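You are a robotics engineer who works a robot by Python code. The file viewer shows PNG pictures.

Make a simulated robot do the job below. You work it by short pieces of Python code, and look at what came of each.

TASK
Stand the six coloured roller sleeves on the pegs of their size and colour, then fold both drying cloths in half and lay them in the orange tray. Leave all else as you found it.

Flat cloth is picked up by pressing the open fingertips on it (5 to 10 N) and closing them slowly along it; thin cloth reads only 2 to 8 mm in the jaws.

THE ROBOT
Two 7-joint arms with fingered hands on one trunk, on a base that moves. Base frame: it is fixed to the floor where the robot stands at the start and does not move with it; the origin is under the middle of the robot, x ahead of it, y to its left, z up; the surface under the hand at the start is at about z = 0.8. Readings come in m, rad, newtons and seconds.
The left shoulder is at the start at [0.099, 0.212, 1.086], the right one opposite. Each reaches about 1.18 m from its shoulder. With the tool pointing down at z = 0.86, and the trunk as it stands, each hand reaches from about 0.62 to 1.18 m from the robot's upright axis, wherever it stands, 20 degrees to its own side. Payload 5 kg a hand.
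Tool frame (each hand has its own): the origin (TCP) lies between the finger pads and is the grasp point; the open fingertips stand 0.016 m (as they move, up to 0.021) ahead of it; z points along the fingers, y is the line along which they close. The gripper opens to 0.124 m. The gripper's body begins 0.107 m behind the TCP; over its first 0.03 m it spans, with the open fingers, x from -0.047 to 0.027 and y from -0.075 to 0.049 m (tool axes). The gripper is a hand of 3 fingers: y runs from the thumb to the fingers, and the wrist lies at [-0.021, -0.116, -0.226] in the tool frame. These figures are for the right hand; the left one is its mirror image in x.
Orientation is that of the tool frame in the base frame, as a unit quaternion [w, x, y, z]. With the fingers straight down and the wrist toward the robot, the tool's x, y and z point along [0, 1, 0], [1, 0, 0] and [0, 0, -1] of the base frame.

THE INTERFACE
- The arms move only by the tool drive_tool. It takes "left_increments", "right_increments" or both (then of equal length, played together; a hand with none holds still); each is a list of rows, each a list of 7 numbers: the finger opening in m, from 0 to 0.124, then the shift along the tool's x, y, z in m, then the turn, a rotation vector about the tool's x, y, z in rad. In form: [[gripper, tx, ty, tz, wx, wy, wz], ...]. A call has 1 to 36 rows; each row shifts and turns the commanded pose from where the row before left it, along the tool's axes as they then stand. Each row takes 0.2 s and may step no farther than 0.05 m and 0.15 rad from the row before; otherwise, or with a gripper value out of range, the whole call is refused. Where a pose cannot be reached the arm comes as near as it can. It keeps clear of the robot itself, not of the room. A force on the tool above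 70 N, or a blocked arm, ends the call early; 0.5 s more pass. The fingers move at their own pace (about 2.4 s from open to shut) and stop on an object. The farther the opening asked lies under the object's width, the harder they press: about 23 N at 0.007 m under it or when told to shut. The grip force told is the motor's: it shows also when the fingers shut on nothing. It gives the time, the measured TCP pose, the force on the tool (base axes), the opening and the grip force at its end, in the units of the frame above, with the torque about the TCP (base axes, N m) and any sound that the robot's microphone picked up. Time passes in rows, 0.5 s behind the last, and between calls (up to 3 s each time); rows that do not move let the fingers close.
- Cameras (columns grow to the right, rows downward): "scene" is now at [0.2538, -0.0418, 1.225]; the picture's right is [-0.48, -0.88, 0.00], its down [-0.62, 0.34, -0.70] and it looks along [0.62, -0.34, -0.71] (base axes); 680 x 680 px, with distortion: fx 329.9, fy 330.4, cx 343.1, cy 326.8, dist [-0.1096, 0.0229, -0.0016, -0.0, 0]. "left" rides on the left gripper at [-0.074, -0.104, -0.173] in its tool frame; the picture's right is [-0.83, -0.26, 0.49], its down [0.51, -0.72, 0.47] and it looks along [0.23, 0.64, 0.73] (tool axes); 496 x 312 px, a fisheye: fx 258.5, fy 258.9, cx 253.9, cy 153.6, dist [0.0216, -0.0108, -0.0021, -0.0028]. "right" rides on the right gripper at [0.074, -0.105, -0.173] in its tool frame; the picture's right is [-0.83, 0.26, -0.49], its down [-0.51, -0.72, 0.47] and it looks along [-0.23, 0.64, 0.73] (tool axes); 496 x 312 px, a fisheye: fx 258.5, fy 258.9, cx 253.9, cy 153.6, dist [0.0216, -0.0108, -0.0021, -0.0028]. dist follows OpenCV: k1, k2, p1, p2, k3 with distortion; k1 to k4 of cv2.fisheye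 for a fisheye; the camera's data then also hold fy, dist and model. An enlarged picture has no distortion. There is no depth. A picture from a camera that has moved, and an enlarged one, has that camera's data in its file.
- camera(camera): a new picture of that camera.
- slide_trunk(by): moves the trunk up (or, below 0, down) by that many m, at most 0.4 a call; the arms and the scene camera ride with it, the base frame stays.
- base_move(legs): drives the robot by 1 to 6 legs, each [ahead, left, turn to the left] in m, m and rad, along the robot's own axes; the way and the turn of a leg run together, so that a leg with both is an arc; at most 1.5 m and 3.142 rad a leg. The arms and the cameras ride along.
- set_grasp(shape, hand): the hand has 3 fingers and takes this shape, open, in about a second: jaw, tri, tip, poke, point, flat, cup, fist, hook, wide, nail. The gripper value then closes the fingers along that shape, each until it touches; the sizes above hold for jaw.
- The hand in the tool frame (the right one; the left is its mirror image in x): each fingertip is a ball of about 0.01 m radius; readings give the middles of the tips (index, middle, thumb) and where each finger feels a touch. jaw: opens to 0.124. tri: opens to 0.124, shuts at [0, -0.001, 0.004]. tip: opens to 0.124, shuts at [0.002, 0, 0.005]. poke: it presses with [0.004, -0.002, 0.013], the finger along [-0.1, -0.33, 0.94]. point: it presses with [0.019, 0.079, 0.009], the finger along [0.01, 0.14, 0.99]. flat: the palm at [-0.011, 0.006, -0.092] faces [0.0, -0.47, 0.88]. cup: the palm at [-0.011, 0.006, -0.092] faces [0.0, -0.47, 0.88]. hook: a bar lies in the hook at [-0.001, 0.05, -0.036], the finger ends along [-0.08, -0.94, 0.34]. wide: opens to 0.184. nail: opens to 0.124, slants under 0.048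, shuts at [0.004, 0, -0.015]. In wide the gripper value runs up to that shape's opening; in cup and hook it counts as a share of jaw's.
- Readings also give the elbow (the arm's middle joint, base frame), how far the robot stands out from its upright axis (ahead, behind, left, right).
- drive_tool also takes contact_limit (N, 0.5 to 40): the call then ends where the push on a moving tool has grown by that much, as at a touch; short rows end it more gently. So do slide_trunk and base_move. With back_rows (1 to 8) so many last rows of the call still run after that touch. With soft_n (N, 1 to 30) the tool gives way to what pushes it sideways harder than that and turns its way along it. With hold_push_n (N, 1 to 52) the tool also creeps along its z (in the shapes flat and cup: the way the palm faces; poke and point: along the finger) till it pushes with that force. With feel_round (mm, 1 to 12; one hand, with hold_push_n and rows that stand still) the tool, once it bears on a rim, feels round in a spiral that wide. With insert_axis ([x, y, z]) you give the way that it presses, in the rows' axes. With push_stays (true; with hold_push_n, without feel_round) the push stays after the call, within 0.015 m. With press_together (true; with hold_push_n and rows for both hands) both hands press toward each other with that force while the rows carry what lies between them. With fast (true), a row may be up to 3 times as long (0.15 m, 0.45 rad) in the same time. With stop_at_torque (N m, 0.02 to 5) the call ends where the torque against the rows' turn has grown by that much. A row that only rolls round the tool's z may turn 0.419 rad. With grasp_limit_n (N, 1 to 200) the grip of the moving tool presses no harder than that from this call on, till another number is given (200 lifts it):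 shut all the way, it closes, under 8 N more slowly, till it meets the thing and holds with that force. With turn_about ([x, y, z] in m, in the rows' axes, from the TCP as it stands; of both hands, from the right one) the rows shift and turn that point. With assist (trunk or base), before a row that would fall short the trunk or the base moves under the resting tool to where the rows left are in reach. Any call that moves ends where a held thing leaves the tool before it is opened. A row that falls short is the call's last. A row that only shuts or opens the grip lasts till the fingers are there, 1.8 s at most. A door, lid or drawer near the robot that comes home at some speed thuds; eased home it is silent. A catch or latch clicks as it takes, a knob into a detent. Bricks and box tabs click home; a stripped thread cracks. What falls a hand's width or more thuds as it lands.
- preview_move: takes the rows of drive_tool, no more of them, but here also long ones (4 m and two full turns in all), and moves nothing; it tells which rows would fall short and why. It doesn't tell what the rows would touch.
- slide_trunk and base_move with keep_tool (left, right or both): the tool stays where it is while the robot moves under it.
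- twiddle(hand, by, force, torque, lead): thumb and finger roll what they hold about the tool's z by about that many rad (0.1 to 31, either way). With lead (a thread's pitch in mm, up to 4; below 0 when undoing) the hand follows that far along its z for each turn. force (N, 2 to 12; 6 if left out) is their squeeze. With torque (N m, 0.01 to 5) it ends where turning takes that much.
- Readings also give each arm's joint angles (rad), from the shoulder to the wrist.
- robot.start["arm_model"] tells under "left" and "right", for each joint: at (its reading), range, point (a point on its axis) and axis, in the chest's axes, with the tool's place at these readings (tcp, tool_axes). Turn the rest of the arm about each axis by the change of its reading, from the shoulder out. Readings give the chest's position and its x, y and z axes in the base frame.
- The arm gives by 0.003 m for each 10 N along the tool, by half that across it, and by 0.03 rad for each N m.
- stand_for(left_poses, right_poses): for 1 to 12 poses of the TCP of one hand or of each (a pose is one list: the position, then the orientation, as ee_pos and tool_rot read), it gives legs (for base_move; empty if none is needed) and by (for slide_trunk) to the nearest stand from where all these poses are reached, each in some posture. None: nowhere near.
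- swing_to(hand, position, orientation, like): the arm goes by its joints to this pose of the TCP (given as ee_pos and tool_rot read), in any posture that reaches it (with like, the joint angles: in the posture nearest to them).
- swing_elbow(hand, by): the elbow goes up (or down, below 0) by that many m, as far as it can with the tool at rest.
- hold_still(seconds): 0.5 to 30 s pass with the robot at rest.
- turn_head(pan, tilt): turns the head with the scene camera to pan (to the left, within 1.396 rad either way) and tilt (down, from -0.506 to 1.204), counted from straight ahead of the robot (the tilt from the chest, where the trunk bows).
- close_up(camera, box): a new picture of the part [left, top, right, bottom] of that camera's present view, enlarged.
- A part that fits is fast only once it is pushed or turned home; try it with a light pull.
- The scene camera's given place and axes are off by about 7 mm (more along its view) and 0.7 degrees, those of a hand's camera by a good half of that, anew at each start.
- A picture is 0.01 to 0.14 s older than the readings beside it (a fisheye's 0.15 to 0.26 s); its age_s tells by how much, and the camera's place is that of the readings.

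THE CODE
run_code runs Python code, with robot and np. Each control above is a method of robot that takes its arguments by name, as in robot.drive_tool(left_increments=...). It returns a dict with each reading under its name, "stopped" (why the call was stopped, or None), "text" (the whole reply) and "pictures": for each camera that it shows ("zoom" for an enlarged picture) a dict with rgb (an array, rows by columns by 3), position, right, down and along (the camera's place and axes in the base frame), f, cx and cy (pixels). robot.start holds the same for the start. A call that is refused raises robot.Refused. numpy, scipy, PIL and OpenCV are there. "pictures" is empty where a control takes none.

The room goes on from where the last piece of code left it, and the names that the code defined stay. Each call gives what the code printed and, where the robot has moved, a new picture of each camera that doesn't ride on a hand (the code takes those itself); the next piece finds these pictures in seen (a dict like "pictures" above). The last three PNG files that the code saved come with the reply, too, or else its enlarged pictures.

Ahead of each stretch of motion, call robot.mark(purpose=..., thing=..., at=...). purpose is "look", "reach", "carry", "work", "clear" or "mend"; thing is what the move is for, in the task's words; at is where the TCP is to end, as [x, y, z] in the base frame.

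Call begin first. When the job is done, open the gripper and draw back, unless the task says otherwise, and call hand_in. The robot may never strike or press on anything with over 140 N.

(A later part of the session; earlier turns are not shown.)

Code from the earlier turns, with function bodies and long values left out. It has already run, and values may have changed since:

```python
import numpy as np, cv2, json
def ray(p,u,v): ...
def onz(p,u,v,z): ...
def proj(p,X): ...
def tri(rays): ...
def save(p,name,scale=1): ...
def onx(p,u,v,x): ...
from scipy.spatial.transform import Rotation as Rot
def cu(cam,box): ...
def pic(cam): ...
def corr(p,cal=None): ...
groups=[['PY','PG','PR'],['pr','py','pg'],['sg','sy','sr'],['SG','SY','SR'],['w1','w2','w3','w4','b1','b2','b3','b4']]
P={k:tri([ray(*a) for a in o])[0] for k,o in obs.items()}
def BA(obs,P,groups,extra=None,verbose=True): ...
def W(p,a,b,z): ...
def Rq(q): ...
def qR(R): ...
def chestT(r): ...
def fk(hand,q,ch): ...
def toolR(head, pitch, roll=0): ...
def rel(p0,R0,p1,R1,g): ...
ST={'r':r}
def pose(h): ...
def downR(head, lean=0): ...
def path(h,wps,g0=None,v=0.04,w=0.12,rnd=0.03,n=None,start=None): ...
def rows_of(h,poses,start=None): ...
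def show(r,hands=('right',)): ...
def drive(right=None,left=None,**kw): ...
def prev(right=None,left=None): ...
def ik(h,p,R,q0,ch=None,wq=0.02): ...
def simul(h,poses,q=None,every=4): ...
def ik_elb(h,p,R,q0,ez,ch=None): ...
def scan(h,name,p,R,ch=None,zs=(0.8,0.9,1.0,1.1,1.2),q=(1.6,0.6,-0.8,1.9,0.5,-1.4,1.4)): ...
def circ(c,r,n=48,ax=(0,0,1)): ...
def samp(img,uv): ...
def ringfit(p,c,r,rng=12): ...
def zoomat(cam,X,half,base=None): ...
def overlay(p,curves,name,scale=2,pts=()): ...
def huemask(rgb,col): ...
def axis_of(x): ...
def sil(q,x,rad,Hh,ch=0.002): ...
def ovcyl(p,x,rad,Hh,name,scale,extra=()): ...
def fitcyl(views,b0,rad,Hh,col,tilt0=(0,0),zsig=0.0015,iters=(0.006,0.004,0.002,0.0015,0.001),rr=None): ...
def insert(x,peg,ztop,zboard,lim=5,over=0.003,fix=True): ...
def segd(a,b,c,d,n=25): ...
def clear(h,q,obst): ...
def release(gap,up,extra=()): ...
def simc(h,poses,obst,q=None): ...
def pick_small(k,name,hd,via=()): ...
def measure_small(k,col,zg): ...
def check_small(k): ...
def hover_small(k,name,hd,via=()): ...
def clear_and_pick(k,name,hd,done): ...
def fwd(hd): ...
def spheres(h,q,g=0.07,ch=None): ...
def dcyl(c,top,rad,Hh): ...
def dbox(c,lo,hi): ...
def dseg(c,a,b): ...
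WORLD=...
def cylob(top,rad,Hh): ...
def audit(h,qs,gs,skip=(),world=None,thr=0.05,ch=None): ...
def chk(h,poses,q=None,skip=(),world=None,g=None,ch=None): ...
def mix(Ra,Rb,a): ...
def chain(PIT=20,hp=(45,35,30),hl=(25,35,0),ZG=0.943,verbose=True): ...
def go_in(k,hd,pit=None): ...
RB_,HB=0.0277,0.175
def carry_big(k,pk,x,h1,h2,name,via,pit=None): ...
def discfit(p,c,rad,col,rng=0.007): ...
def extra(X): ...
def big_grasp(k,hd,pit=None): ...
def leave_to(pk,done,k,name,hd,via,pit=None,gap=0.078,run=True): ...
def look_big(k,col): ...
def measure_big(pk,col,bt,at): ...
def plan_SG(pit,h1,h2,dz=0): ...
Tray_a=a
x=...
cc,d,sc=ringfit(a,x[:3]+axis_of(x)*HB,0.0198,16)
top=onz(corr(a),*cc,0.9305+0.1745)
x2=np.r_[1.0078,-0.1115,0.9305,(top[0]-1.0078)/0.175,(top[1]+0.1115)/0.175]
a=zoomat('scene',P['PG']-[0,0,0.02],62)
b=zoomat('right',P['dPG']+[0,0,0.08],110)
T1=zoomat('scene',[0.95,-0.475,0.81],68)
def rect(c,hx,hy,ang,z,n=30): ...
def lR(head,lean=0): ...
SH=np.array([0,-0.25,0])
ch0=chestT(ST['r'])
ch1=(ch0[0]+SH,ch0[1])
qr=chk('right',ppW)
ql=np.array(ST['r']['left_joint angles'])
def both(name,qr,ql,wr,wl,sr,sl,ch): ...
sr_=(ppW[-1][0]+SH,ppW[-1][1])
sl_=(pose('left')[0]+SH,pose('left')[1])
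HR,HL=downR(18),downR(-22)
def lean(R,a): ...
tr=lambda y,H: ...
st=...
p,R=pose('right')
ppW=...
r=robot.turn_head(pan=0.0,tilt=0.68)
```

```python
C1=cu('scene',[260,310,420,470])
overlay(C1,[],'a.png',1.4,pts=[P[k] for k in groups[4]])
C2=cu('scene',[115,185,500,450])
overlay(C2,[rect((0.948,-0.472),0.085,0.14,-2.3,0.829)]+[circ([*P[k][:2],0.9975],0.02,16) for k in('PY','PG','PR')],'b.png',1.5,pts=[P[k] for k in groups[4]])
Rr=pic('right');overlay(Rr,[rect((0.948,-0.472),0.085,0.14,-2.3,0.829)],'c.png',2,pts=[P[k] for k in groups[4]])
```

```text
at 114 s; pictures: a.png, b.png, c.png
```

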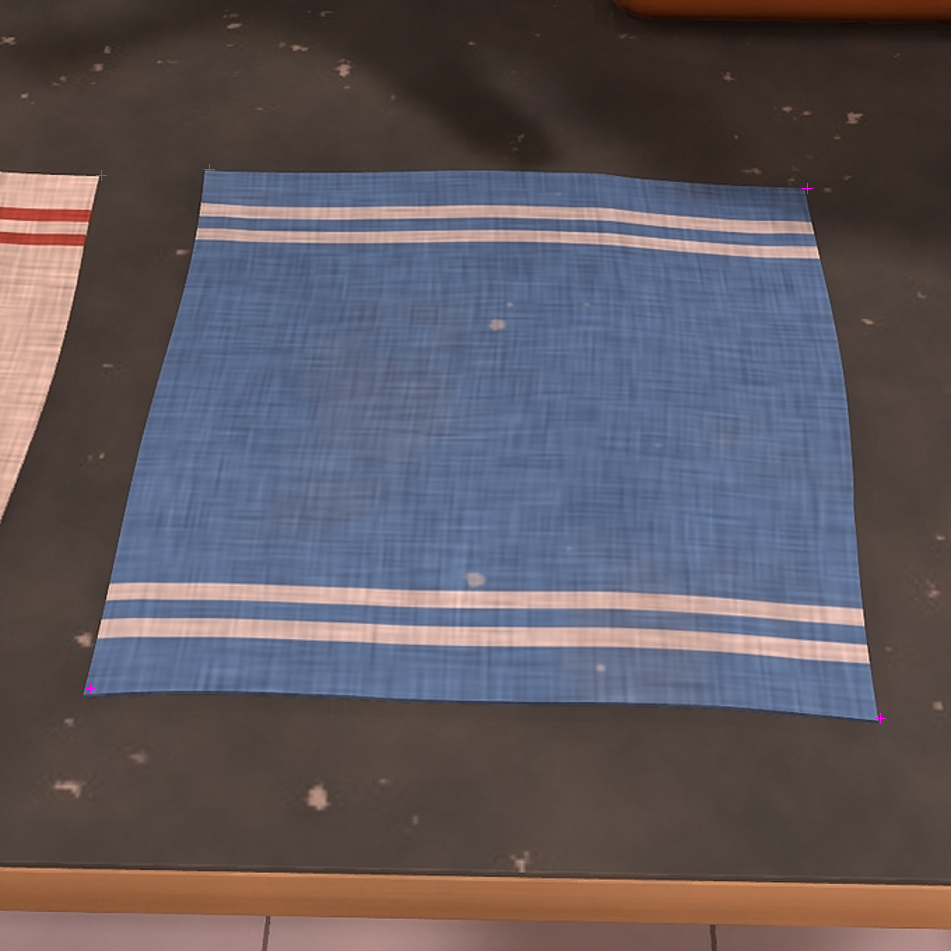

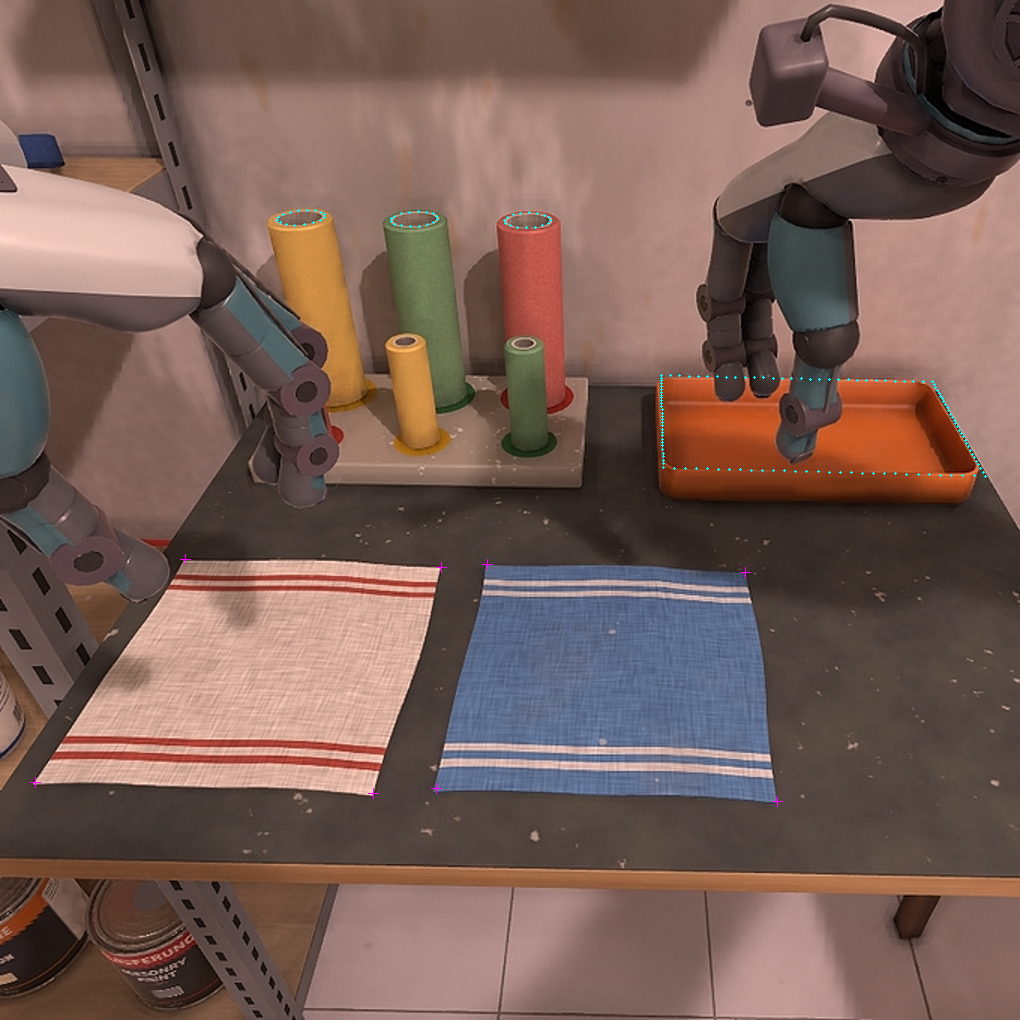

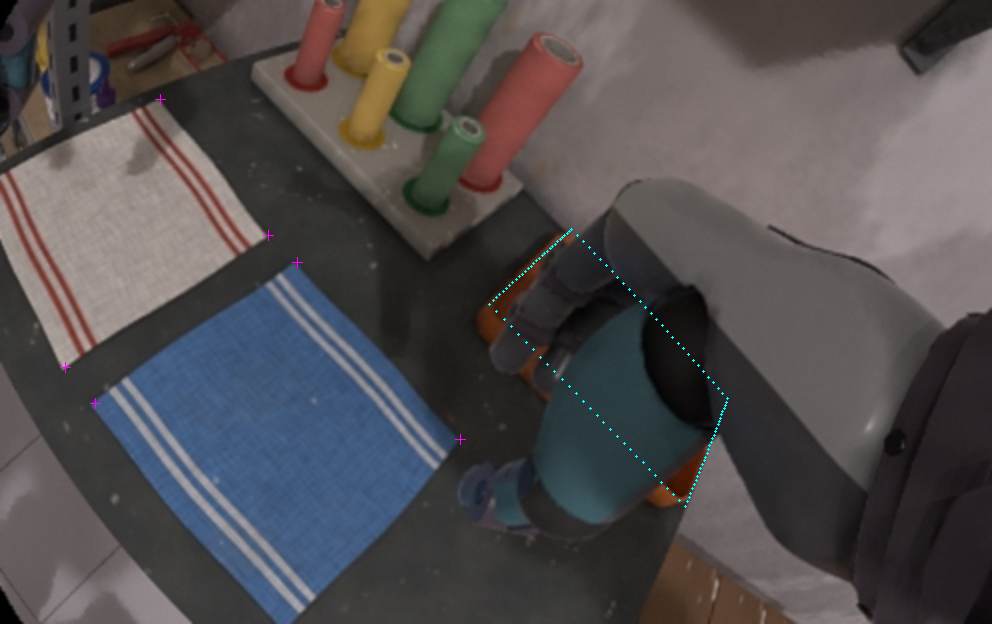

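```python
def pinch_pts(fl,fr,nr,nl,ins=0.026):
    mL=(P[fl]+P[nl])/2;mR=(P[fr]+P[nr])/2;u=(mL-mR)/np.linalg.norm(mL-mR);return (mR+u*ins)[:2],(mL-u*ins)[:2]
def two(wr,wl,v=0.036,gr=None,gl=None,rnd=0.03,w=0.12):
    n=max(len(path('right',wr,v=v,w=w)),len(path('left',wl,v=v,w=w)))
    return path('right',wr,g0=gr,n=n,v=v,rnd=rnd,w=w),path('left',wl,g0=gl,n=n,v=v,rnd=rnd,w=w)
def handgap(a,b):
    qr=ST['r']['right_joint angles'];ql=ST['r']['left_joint angles'];best=(9,)
    for i,(A,B) in enumerate(zip(a,b)):
        qr,_=ik('right',A[0],A[1],qr);ql,_=ik('left',B[0],B[1],ql)
        for n1,c1,r1 in spheres('right',qr,0.045):
            for n2,c2,r2 in spheres('left',ql,0.045): best=min(best,(round(float(np.linalg.norm(c1-c2)-r1-r2),3),n1,n2,i))
    print('  between hands',best)
def plan2(a,b,skip=('table',)):
    chk('right',a,skip=skip);chk('left',b,skip=skip);handgap(a,b);prev(right=rows_of('right',a),left=rows_of('left',b))
P['b4']=onz(corr(C1),84/1.4,694/1.4,0.799);P['b3']=onz(corr(C1),878/1.4,720/1.4,0.799);P['b1']=onz(corr(C1),206/1.4,170/1.4,0.799);P['b2']=onz(corr(C1),806/1.4,189/1.4,0.799)
cR,cL=pinch_pts('b1','b2','b3','b4');print(cR,cL)
a,b=two([([*cR,0.88],HR,0.045),([*cR,0.823],HR,0.045)],[([cL[0]-0.02,cL[1]+0.015,0.91],HL,0.045),([*cL,0.86],HL,0.045),([*cL,0.823],HL,0.045)],v=0.03)
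plan2(a,b)
```

```text
[ 0.6601 -0.3601] [ 0.6663 -0.2036]
  near: {} | joint margin 0.27 j4 | max step 0.05 | q [ 2.38  0.85 -1.87  2.24  0.94 -1.11  1.26] elb [ 0.43 -0.83  1.14]
  near: {} | joint margin 0.07 j4 | max step 0.10 | q [ 1.78  0.85 -1.18  2.22  0.88 -1.38  0.91] elb [0.42 0.27 0.96]
  between hands (0.033, 'cam', 'cam', 9)
every row is in reach
left fingertips at the last pose, as now bent (base frame): [[0.694, -0.224, 0.818], [0.704, -0.203, 0.818], [0.632, -0.19, 0.819]]
right fingertips at the last pose, as now bent (base frame): [[0.688, -0.343, 0.817], [0.695, -0.365, 0.817], [0.627, -0.372, 0.818]]
at 114 s; pictures: scene
```

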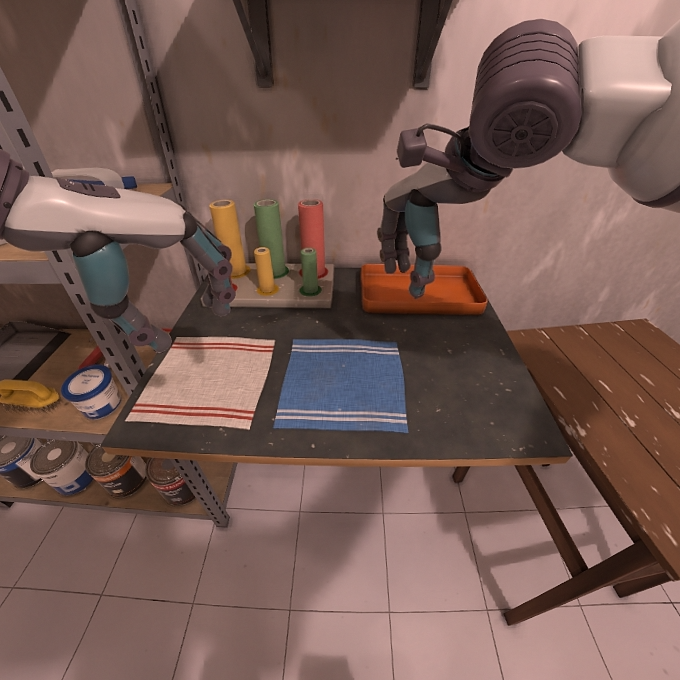

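```python
robot.mark(purpose='reach',thing='blue drying cloth',at=[*cR.tolist(),0.814])
r=drive(right=rows_of('right',a),left=rows_of('left',b))
print(r['right_fingertips'],r['left_fingertips'])
def tipsW(h): p,R=pose(h);return [p+R@np.array(t) for t in ST['r'][h+'_fingertips']]
C3=cu('scene',[255,280,435,460]);overlay(C3,[circ(t,0.01,16,ax=t-C3['position']) for h in('left','right') for t in tipsW(h)],'a.png',1.4,pts=[P[k] for k in groups[4]])
```

```text
t 116.8 stopped: None
right pos [0.6586, -0.361, 0.8213] rot [-0.002, 0.588, 0.809, -0.001] F [0.4, -0.2, 0.7] gap 0.0455 grip 0.1 elbow [0.4322, -0.8345, 1.1343] q [2.379, 0.852, -1.864, 2.243, 0.941, -1.11, 1.267]
left pos [0.6661, -0.2028, 0.8229] rot [-0.001, 0.829, 0.559, 0.0] F [1.3, -0.1, 0.3] gap 0.0456 grip 0.1 elbow [0.418, 0.2674, 0.9551] q [1.78, 0.852, -1.169, 2.222, 0.888, -1.389, 0.904]
   left joints allow a turn about the tool's z of : [3.84, -1.92]
   right joints allow a turn about the tool's z of : [1.745, -4.014]
[[0.007, 0.0336, 0.0053], [-0.0144, 0.0322, 0.0049], [-0.0003, -0.0332, 0.0045]] [[-0.0079, 0.0313, 0.0057], [0.0162, 0.0321, 0.0051], [0.0003, -0.0339, 0.0039]]
at 117 s; pictures: scene, a.png
```

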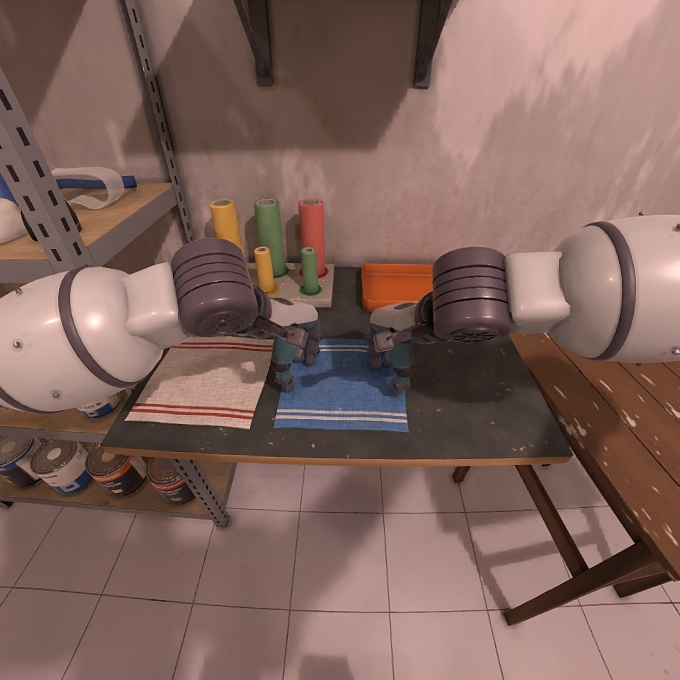

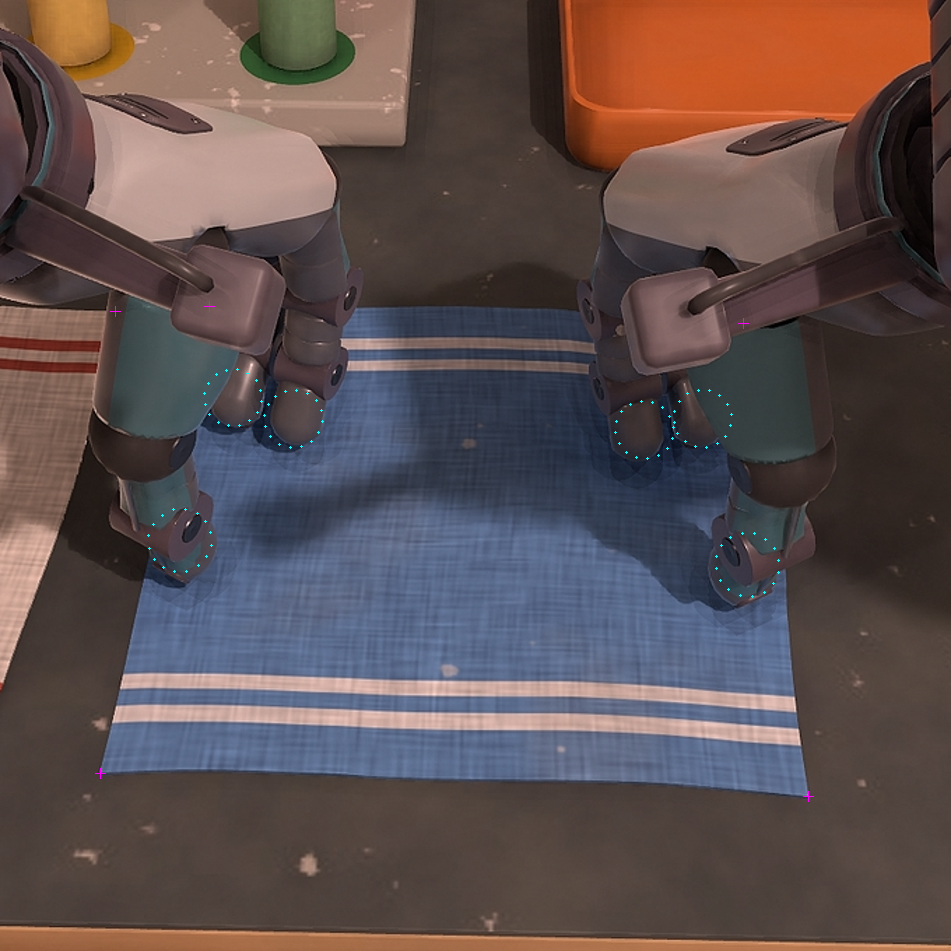

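```python
def press_pinch(cR,cL,g=0.045,push=7,z=0.817):
    out={}
    for h,c in(('right',cR),('left',cL)):
        p,R=pose(h);d=R.T@(np.array([*c,z])-p)
        out[h]=[[g,*d.tolist(),0,0,0]]+[[g,0,0,0,0,0,0]]*7+[[float(x),0,0,0,0,0,0] for x in np.linspace(g,0,13)[1:]]+[[0,0,0,0,0,0,0]]*3
    return drive(right=out['right'],left=out['left'],hold_push_n=push,grasp_limit_n=200)
robot.mark(purpose='work',thing='blue drying cloth: pinch up its middle line',at=[*cR.tolist(),0.814])
r=press_pinch(cR,cL)
print(r['right_fingertips'],r['left_fingertips'])
C3=cu('scene',[255,280,435,460]);save(C3,'a.png',1.4)
save(zoomat('right',pose('right')[0],70),'b.png',1.5);save(zoomat('left',pose('left')[0],70),'c.png',1.5)
```

```text
t 119.8 stopped: stopped in row 10 (left hand): the held thing left the tool; the commanded pose is now the measured one
right pos [0.6612, -0.3594, 0.8167] rot [0.001, 0.588, 0.809, 0.002] F [1.0, -0.4, 2.1] gap 0.0254 grip 4.9 elbow [0.4345, -0.8317, 1.1268] q [2.361, 0.848, -1.861, 2.236, 0.92, -1.107, 1.269]
left pos [0.6676, -0.2049, 0.816] rot [0.004, 0.83, 0.558, 0.001] F [0.9, -0.8, 3.8] gap 0.0352 grip 0.1 elbow [0.4159, 0.2642, 0.954] q [1.765, 0.852, -1.169, 2.222, 0.867, -1.377, 0.906]
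   left_mean force : [0.55, 0.35, 6.87]
   right_mean force : [0.01, -0.76, 6.4]
   right_touch : [[0.0136, 0.0212, 0.0159], None, None]
   left joints allow a turn about the tool's z of : [3.84, -1.92]
   right joints allow a turn about the tool's z of : [1.745, -4.014]
   stopped in row 10 (left hand) : the held thing left the tool; the commanded pose is now the measured one
[[0.0078, 0.021, 0.0038], [-0.0163, 0.0229, 0.0039], [-0.0004, -0.0182, 0.0024]] [[-0.0089, 0.0299, 0.0056], [0.0165, 0.0279, 0.0053], [-0.0003, -0.0293, 0.0036]]
at 120 s; pictures: scene, a.png, b.png, c.png
```

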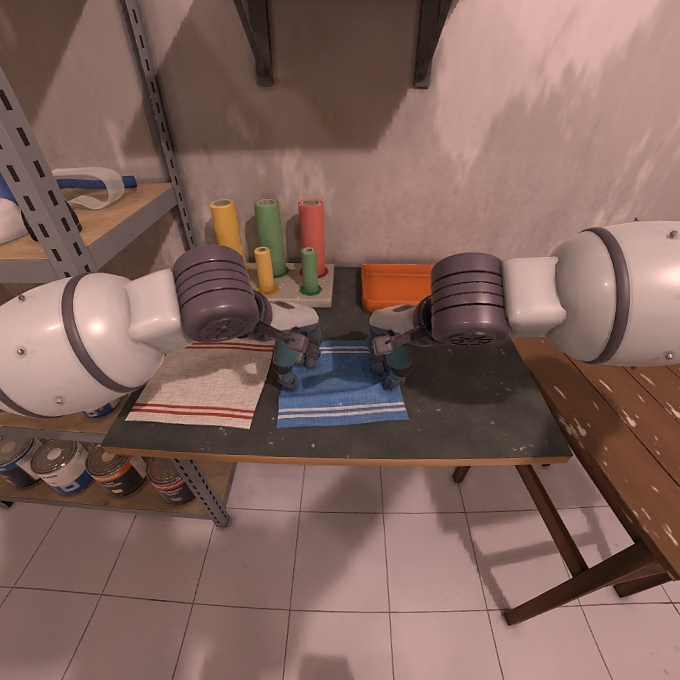

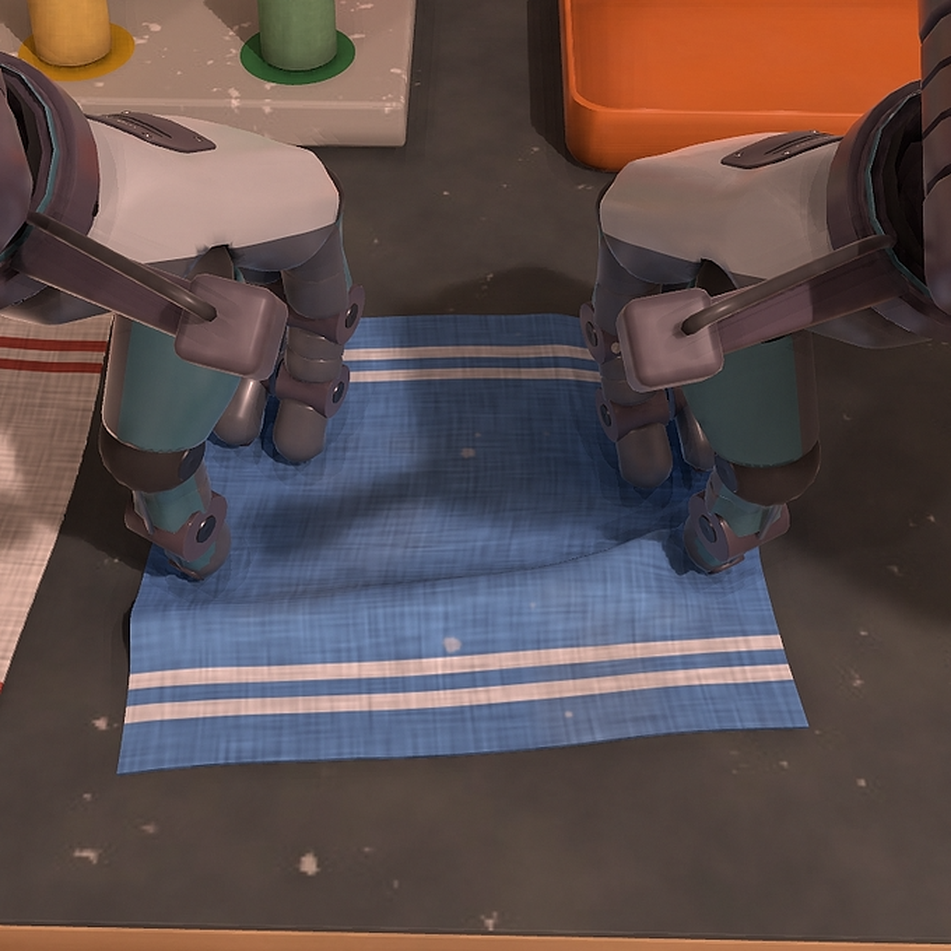

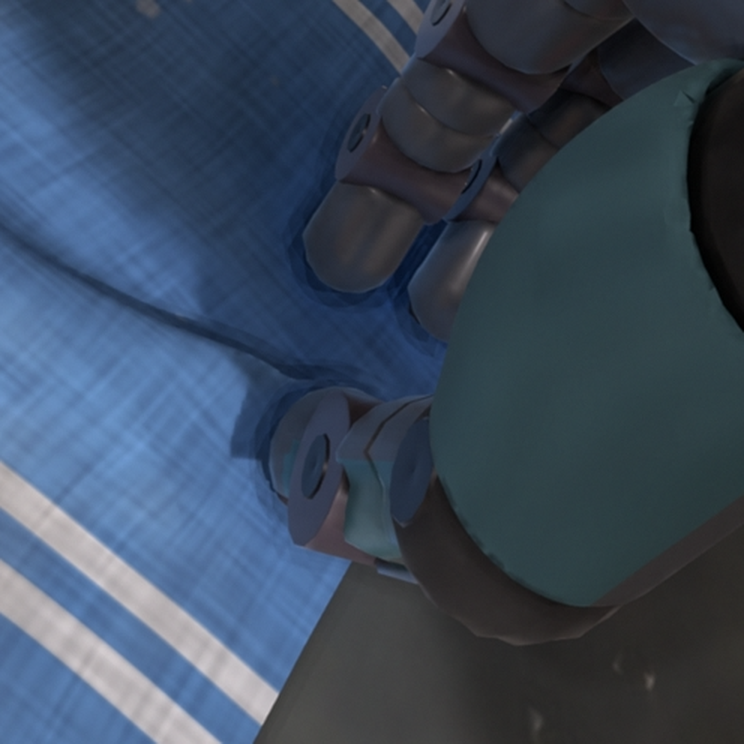

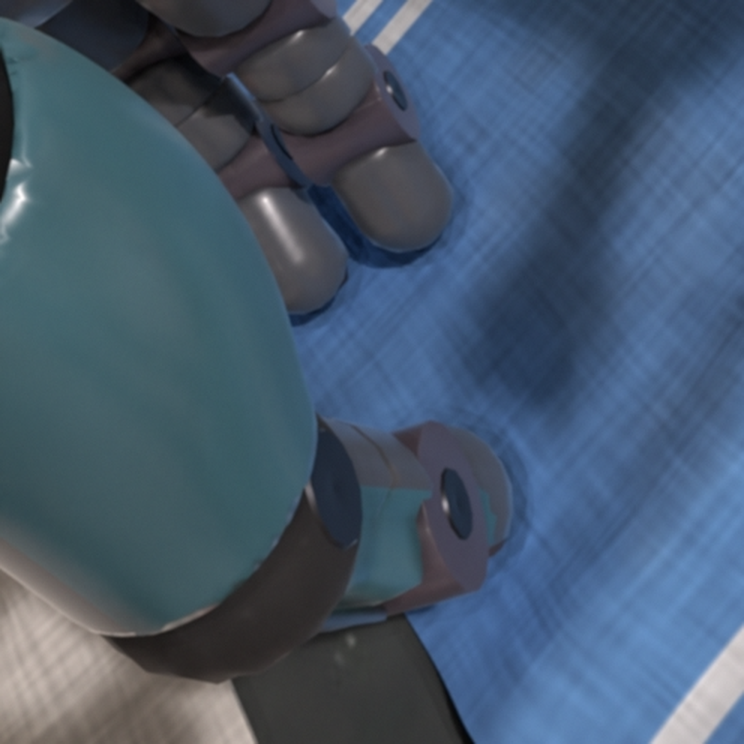

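```python
print(r['text'])
for h in('right','left'):
    p,R=pose(h);F=R.T@np.array(r[h+'_wrist_force']);T=R.T@np.array(r[h+'_ft_torque']);print(h,'F',F,'T',T,'cop y',(T[0]+0.015*F[1])/F[2],'cop x',(-T[1]+0.015*F[0])/F[2],[np.round(t,4) for t in tipsW(h)])
save(zoomat('right',tipsW('left')[2],45),'a.png',1.5);save(zoomat('left',tipsW('right')[2],45),'b.png',1.5);save(pic('right'),'c.png',2)
```

```text
clock: 119.8
left_ee_pos: [0.6676, -0.2049, 0.816]
left_tool_rot: [0.004, 0.83, 0.558, 0.001]
left_wrist_force: [0.9, -0.8, 3.8]
left_mean force: [0.55, 0.35, 6.87]
left_ft_torque: [0.02, 0.02, 0.01]
left_finger_gap: 0.0352
left_finger_force: 0.1
left_shape: jaw
left_fingertips: [[-0.0089, 0.0299, 0.0056], [0.0165, 0.0279, 0.0053], [-0.0003, -0.0293, 0.0036]]
left_joint angles: [1.765, 0.852, -1.169, 2.222, 0.867, -1.377, 0.906]
left_elbow: [0.4159, 0.2642, 0.954]
right_ee_pos: [0.6612, -0.3594, 0.8167]
right_tool_rot: [0.001, 0.588, 0.809, 0.002]
right_wrist_force: [1.0, -0.4, 2.1]
right_mean force: [0.01, -0.76, 6.4]
right_ft_torque: [0.02, -0.06, 0.0]
right_finger_gap: 0.0254
right_finger_force: 4.9
right_shape: jaw
right_fingertips: [[0.0078, 0.021, 0.0038], [-0.0163, 0.0229, 0.0039], [-0.0004, -0.0182, 0.0024]]
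right_touch: [[0.0136, 0.0212, 0.0159], -, -]
right_joint angles: [2.361, 0.848, -1.861, 2.236, 0.92, -1.107, 1.269]
right_elbow: [0.4345, -0.8317, 1.1268]
left joints allow a turn about the tool's z of: [3.84, -1.92]
right joints allow a turn about the tool's z of: [1.745, -4.014]
trunk travel left (down, up): [-0.273, 0.29]
robot x, y, heading: [-0.0008, -0.2815, -0.006]
stands out: [0.747, 0.298, 0.637, 0.633]
chest position: [0.0817, -0.2817, 1.096]
chest axes: [[0.8067, -0.0043, -0.5909], [0.0054, 1.0, 0.0], [0.5909, -0.0032, 0.8067]]
head pan, tilt: [0.0, 0.682]
stopped in row 10 (left hand): the held thing left the tool; the commanded pose is now the measured one
right F [-0.6876  0.837  -2.0968] T [-0.0632  0.0005 -0.    ] cop y 0.024174137802791755 cop x 0.005158911198884667 [array([ 0.6788, -0.3455,  0.813 ]), array([ 0.688 , -0.3678,  0.8129]), array([ 0.644 , -0.3654,  0.8142])]
left F [-0.4118  1.1648 -3.7899] T [ 0.026  0.011 -0.01 ] cop y -0.011481315337837077 cop x 0.004545209719695119 [array([ 0.692 , -0.2245,  0.8107]), array([ 0.6997, -0.2002,  0.8109]), array([ 0.6404, -0.1941,  0.8122])]
at 120 s; pictures: a.png, b.png, c.png
```

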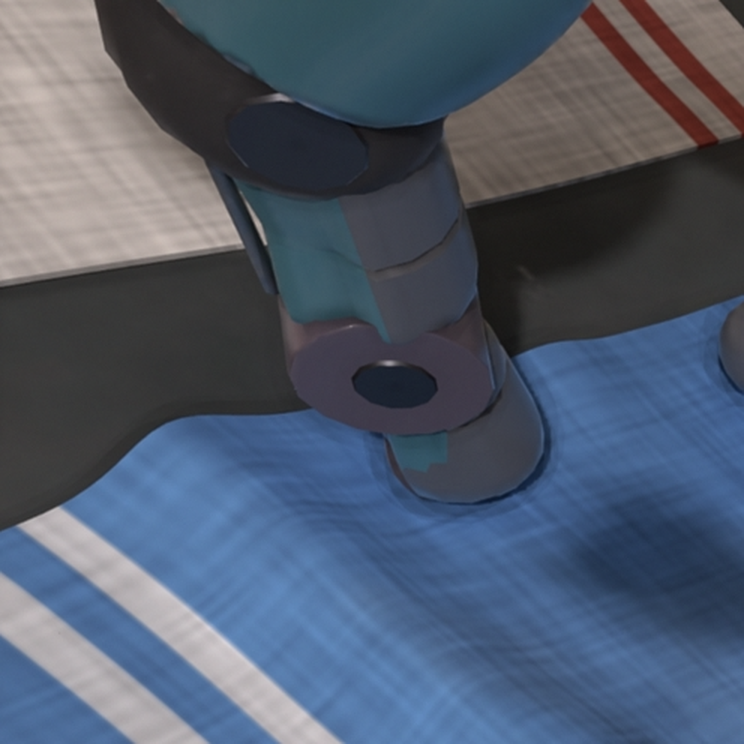

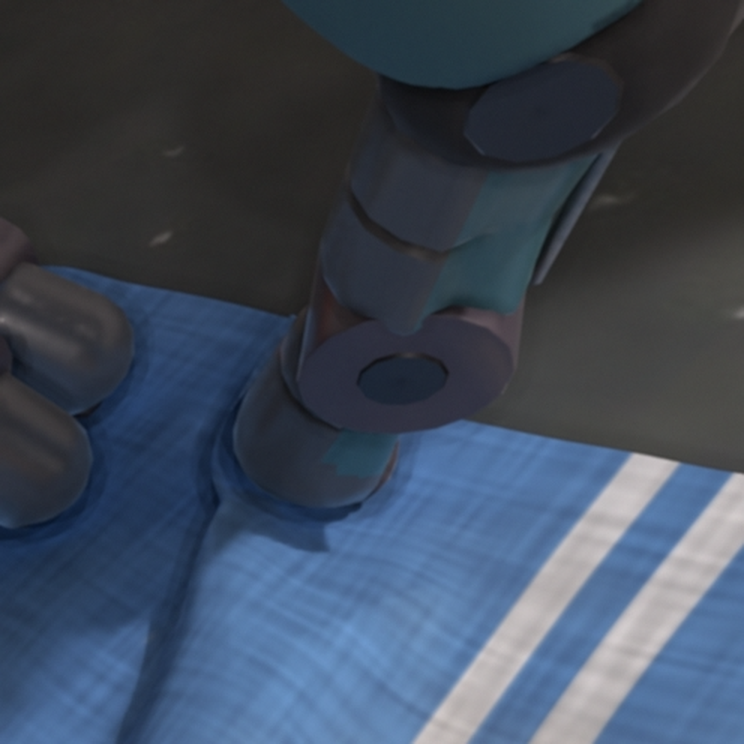

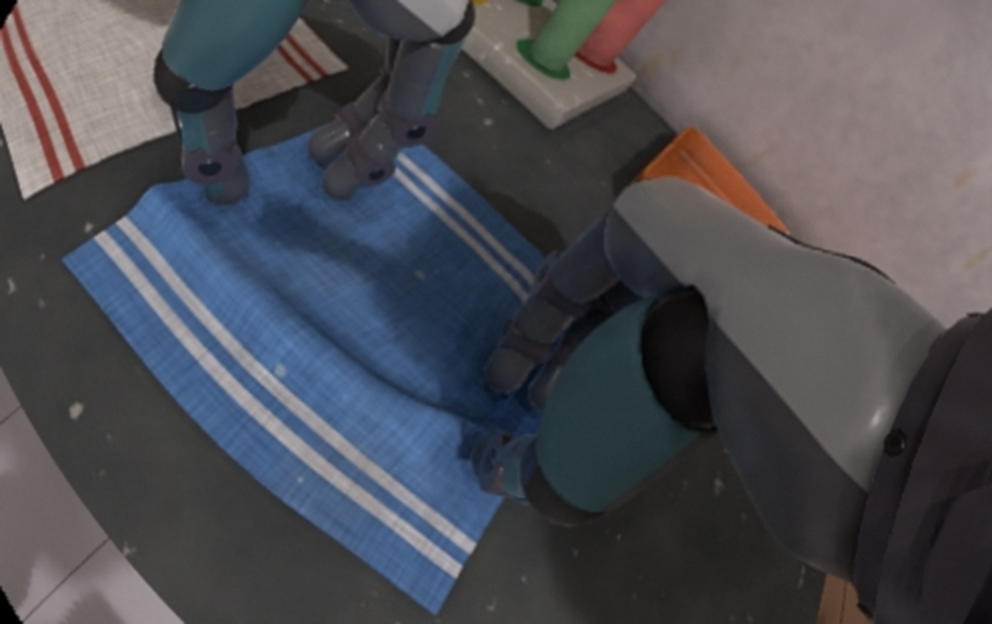

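```python
gl=[0.031,0.031,0.027,0.023,0.019,0.015,0.011,0.007,0.003,0,0,0]
gr=[0.021,0.021,0.021,0.017,0.017,0.013,0.009,0.005,0,0,0,0]
r=drive(right=[[g,0,0,0,0,0,0] for g in gr],left=[[g,0,0,0,0,0,0] for g in gl],hold_push_n=7)
print(r['right_fingertips'],r['left_fingertips'])
def three():
    pm=(pose('right')[0]+pose('left')[0])/2
    save(zoomat('scene',pm-[0,0,0.02],85),'a.png',1.4)
    save(zoomat('right',pose('left')[0]*0.75+pose('right')[0]*0.25-[0,0,0.03],100),'b.png',1.7);save(zoomat('left',pose('right')[0]*0.75+pose('left')[0]*0.25-[0,0,0.03],100),'c.png',1.7)
three()
```

```text
t 121.1 stopped: stopped in row 1 (left hand): the held thing left the tool; the commanded pose is now the measured one
right pos [0.6631, -0.3594, 0.8157] rot [0.002, 0.588, 0.809, 0.003] F [-0.2, 0.1, 2.9] gap 0.0157 grip 3.4 elbow [0.4352, -0.833, 1.1262] q [2.358, 0.848, -1.857, 2.234, 0.915, -1.105, 1.269]
left pos [0.6677, -0.2053, 0.8155] rot [0.004, 0.83, 0.558, 0.001] F [-1.8, 0.7, 6.3] gap 0.0287 grip 0.0 elbow [0.4159, 0.2642, 0.954] q [1.761, 0.85, -1.169, 2.222, 0.866, -1.377, 0.906]
   left_touch : [None, None, [-0.0045, -0.0294, 0.0166]]
   right_touch : [None, None, [0.0052, -0.0188, 0.0159]]
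   left joints allow a turn about the tool's z of : [3.84, -1.92]
   right joints allow a turn about the tool's z of : [1.745, -4.014]
   stopped in row 1 (left hand) : the held thing left the tool; the commanded pose is now the measured one
[[0.0089, 0.0157, 0.0041], [-0.0154, 0.0164, 0.0053], [0.0011, -0.0148, 0.0018]] [[-0.0085, 0.0233, 0.0052], [0.0152, 0.0248, 0.0052], [-0.0003, -0.0251, 0.0034]]
at 121 s; pictures: scene, a.png, b.png, c.png
```

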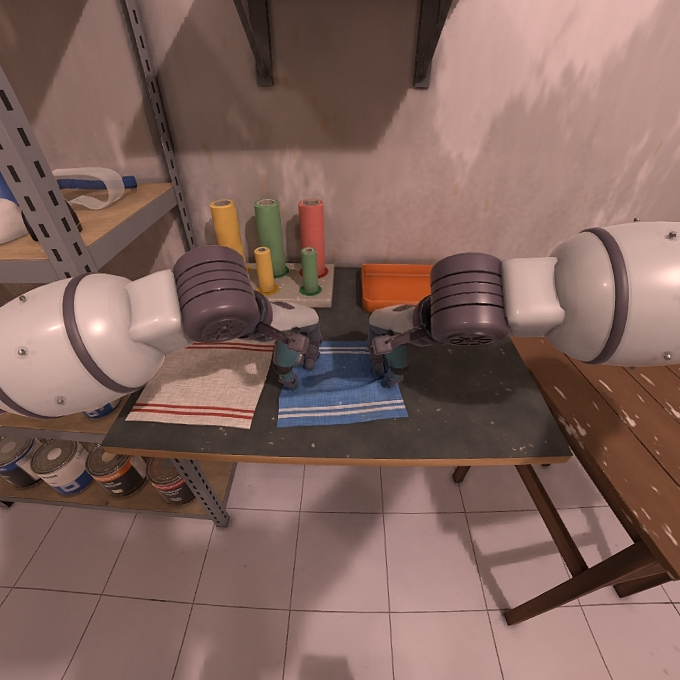

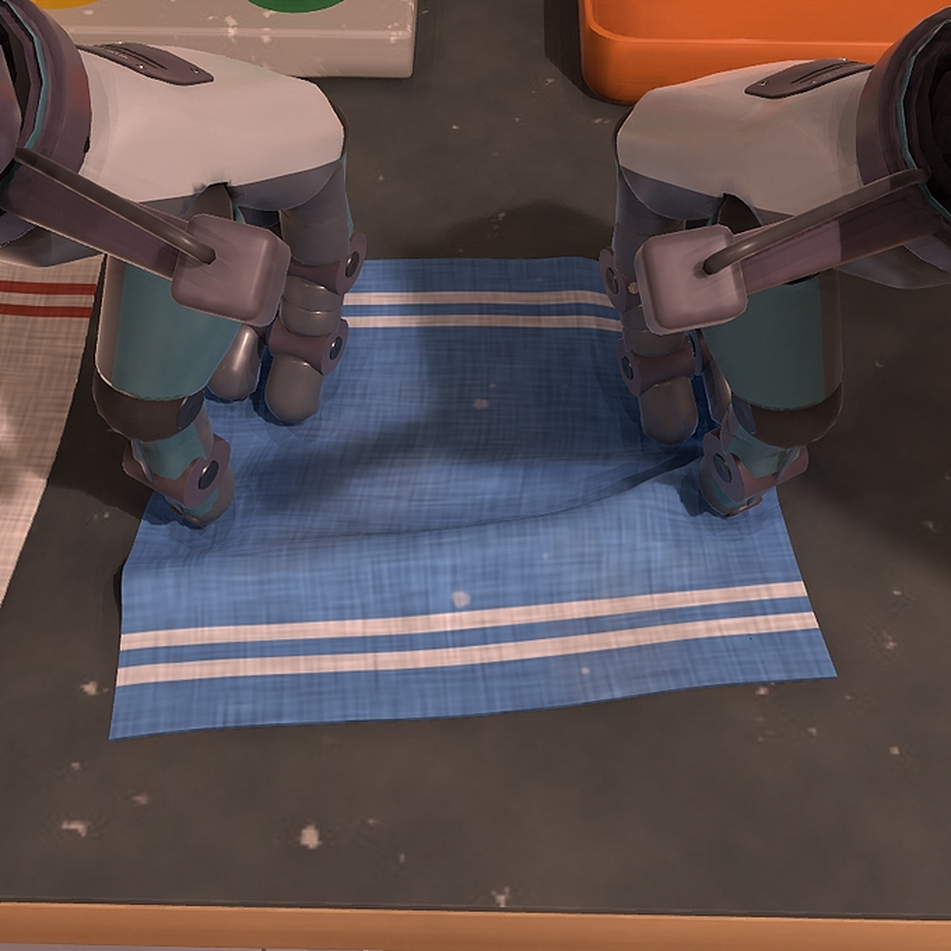

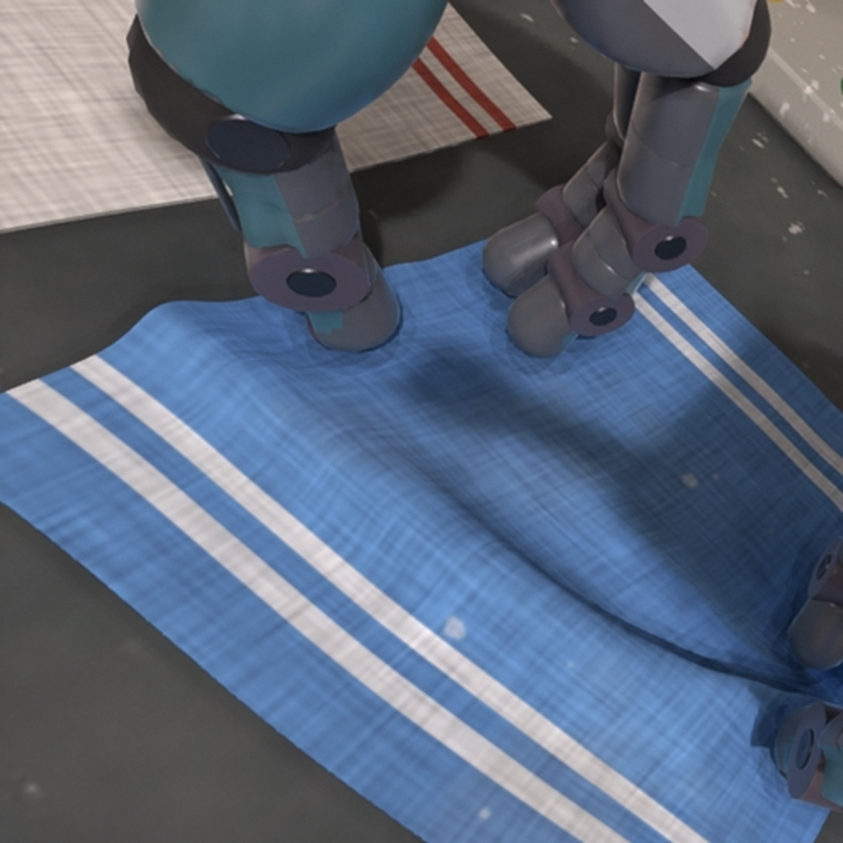

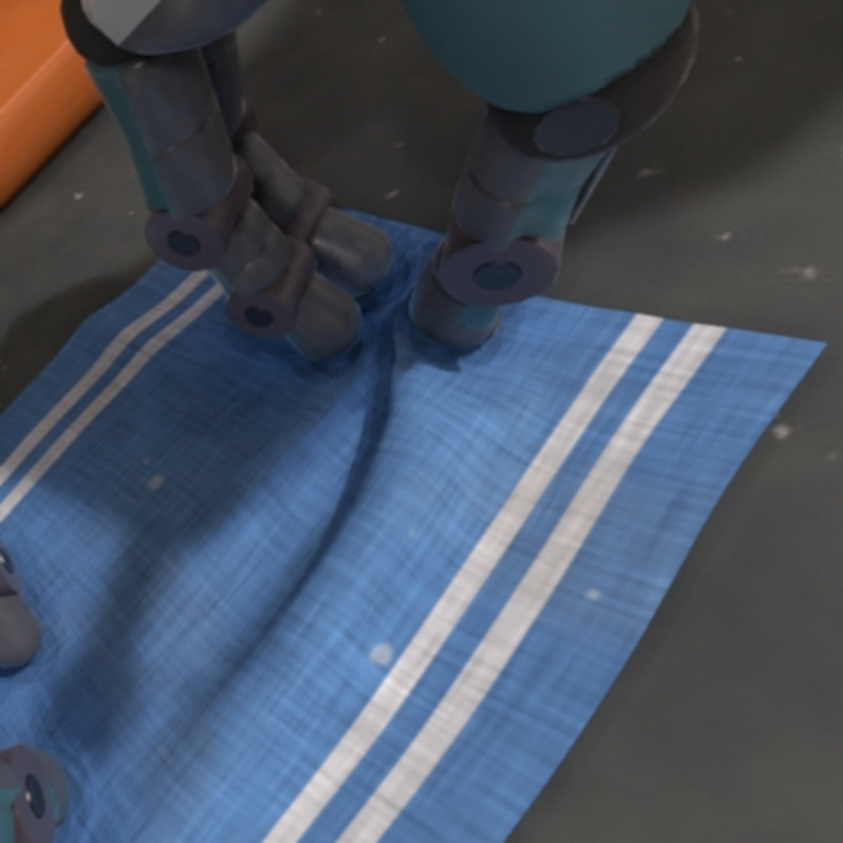

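```python
r=drive(right=[[0,0,0,0,0,0,0]]*6,left=[[0,0,0,0,0,0,0]]*6,hold_push_n=8)
print(r['right_fingertips'],r['left_fingertips'])
three()
```

```text
t 123.6 stopped: None
right pos [0.6635, -0.3586, 0.8141] rot [0.003, 0.589, 0.808, 0.004] F [1.8, -0.9, 8.4] gap 0.0047 grip 23.5 elbow [0.435, -0.833, 1.1245] q [2.353, 0.85, -1.857, 2.234, 0.908, -1.105, 1.272]
left pos [0.6671, -0.205, 0.8167] rot [0.002, 0.83, 0.558, 0.001] F [0.1, -0.9, 4.5] gap 0.0 grip 23.2 elbow [0.4174, 0.2621, 0.9545] q [1.763, 0.848, -1.169, 2.218, 0.867, -1.379, 0.902]
   left_mean force : [-2.77, 0.32, 7.91]
   right_mean force : [2.39, -0.65, 8.08]
   left joints allow a turn about the tool's z of : [3.84, -1.92]
   right joints allow a turn about the tool's z of : [1.745, -4.014]
[[0.0089, 0.0074, 0.003], [-0.0142, 0.0101, 0.0021], [0.0019, -0.0016, 0.0007]] [[-0.0081, 0.0096, 0.0033], [0.0155, -0.0017, 0.0025], [-0.0004, -0.0008, 0.0016]]
at 124 s; pictures: scene, a.png, b.png, c.png
```

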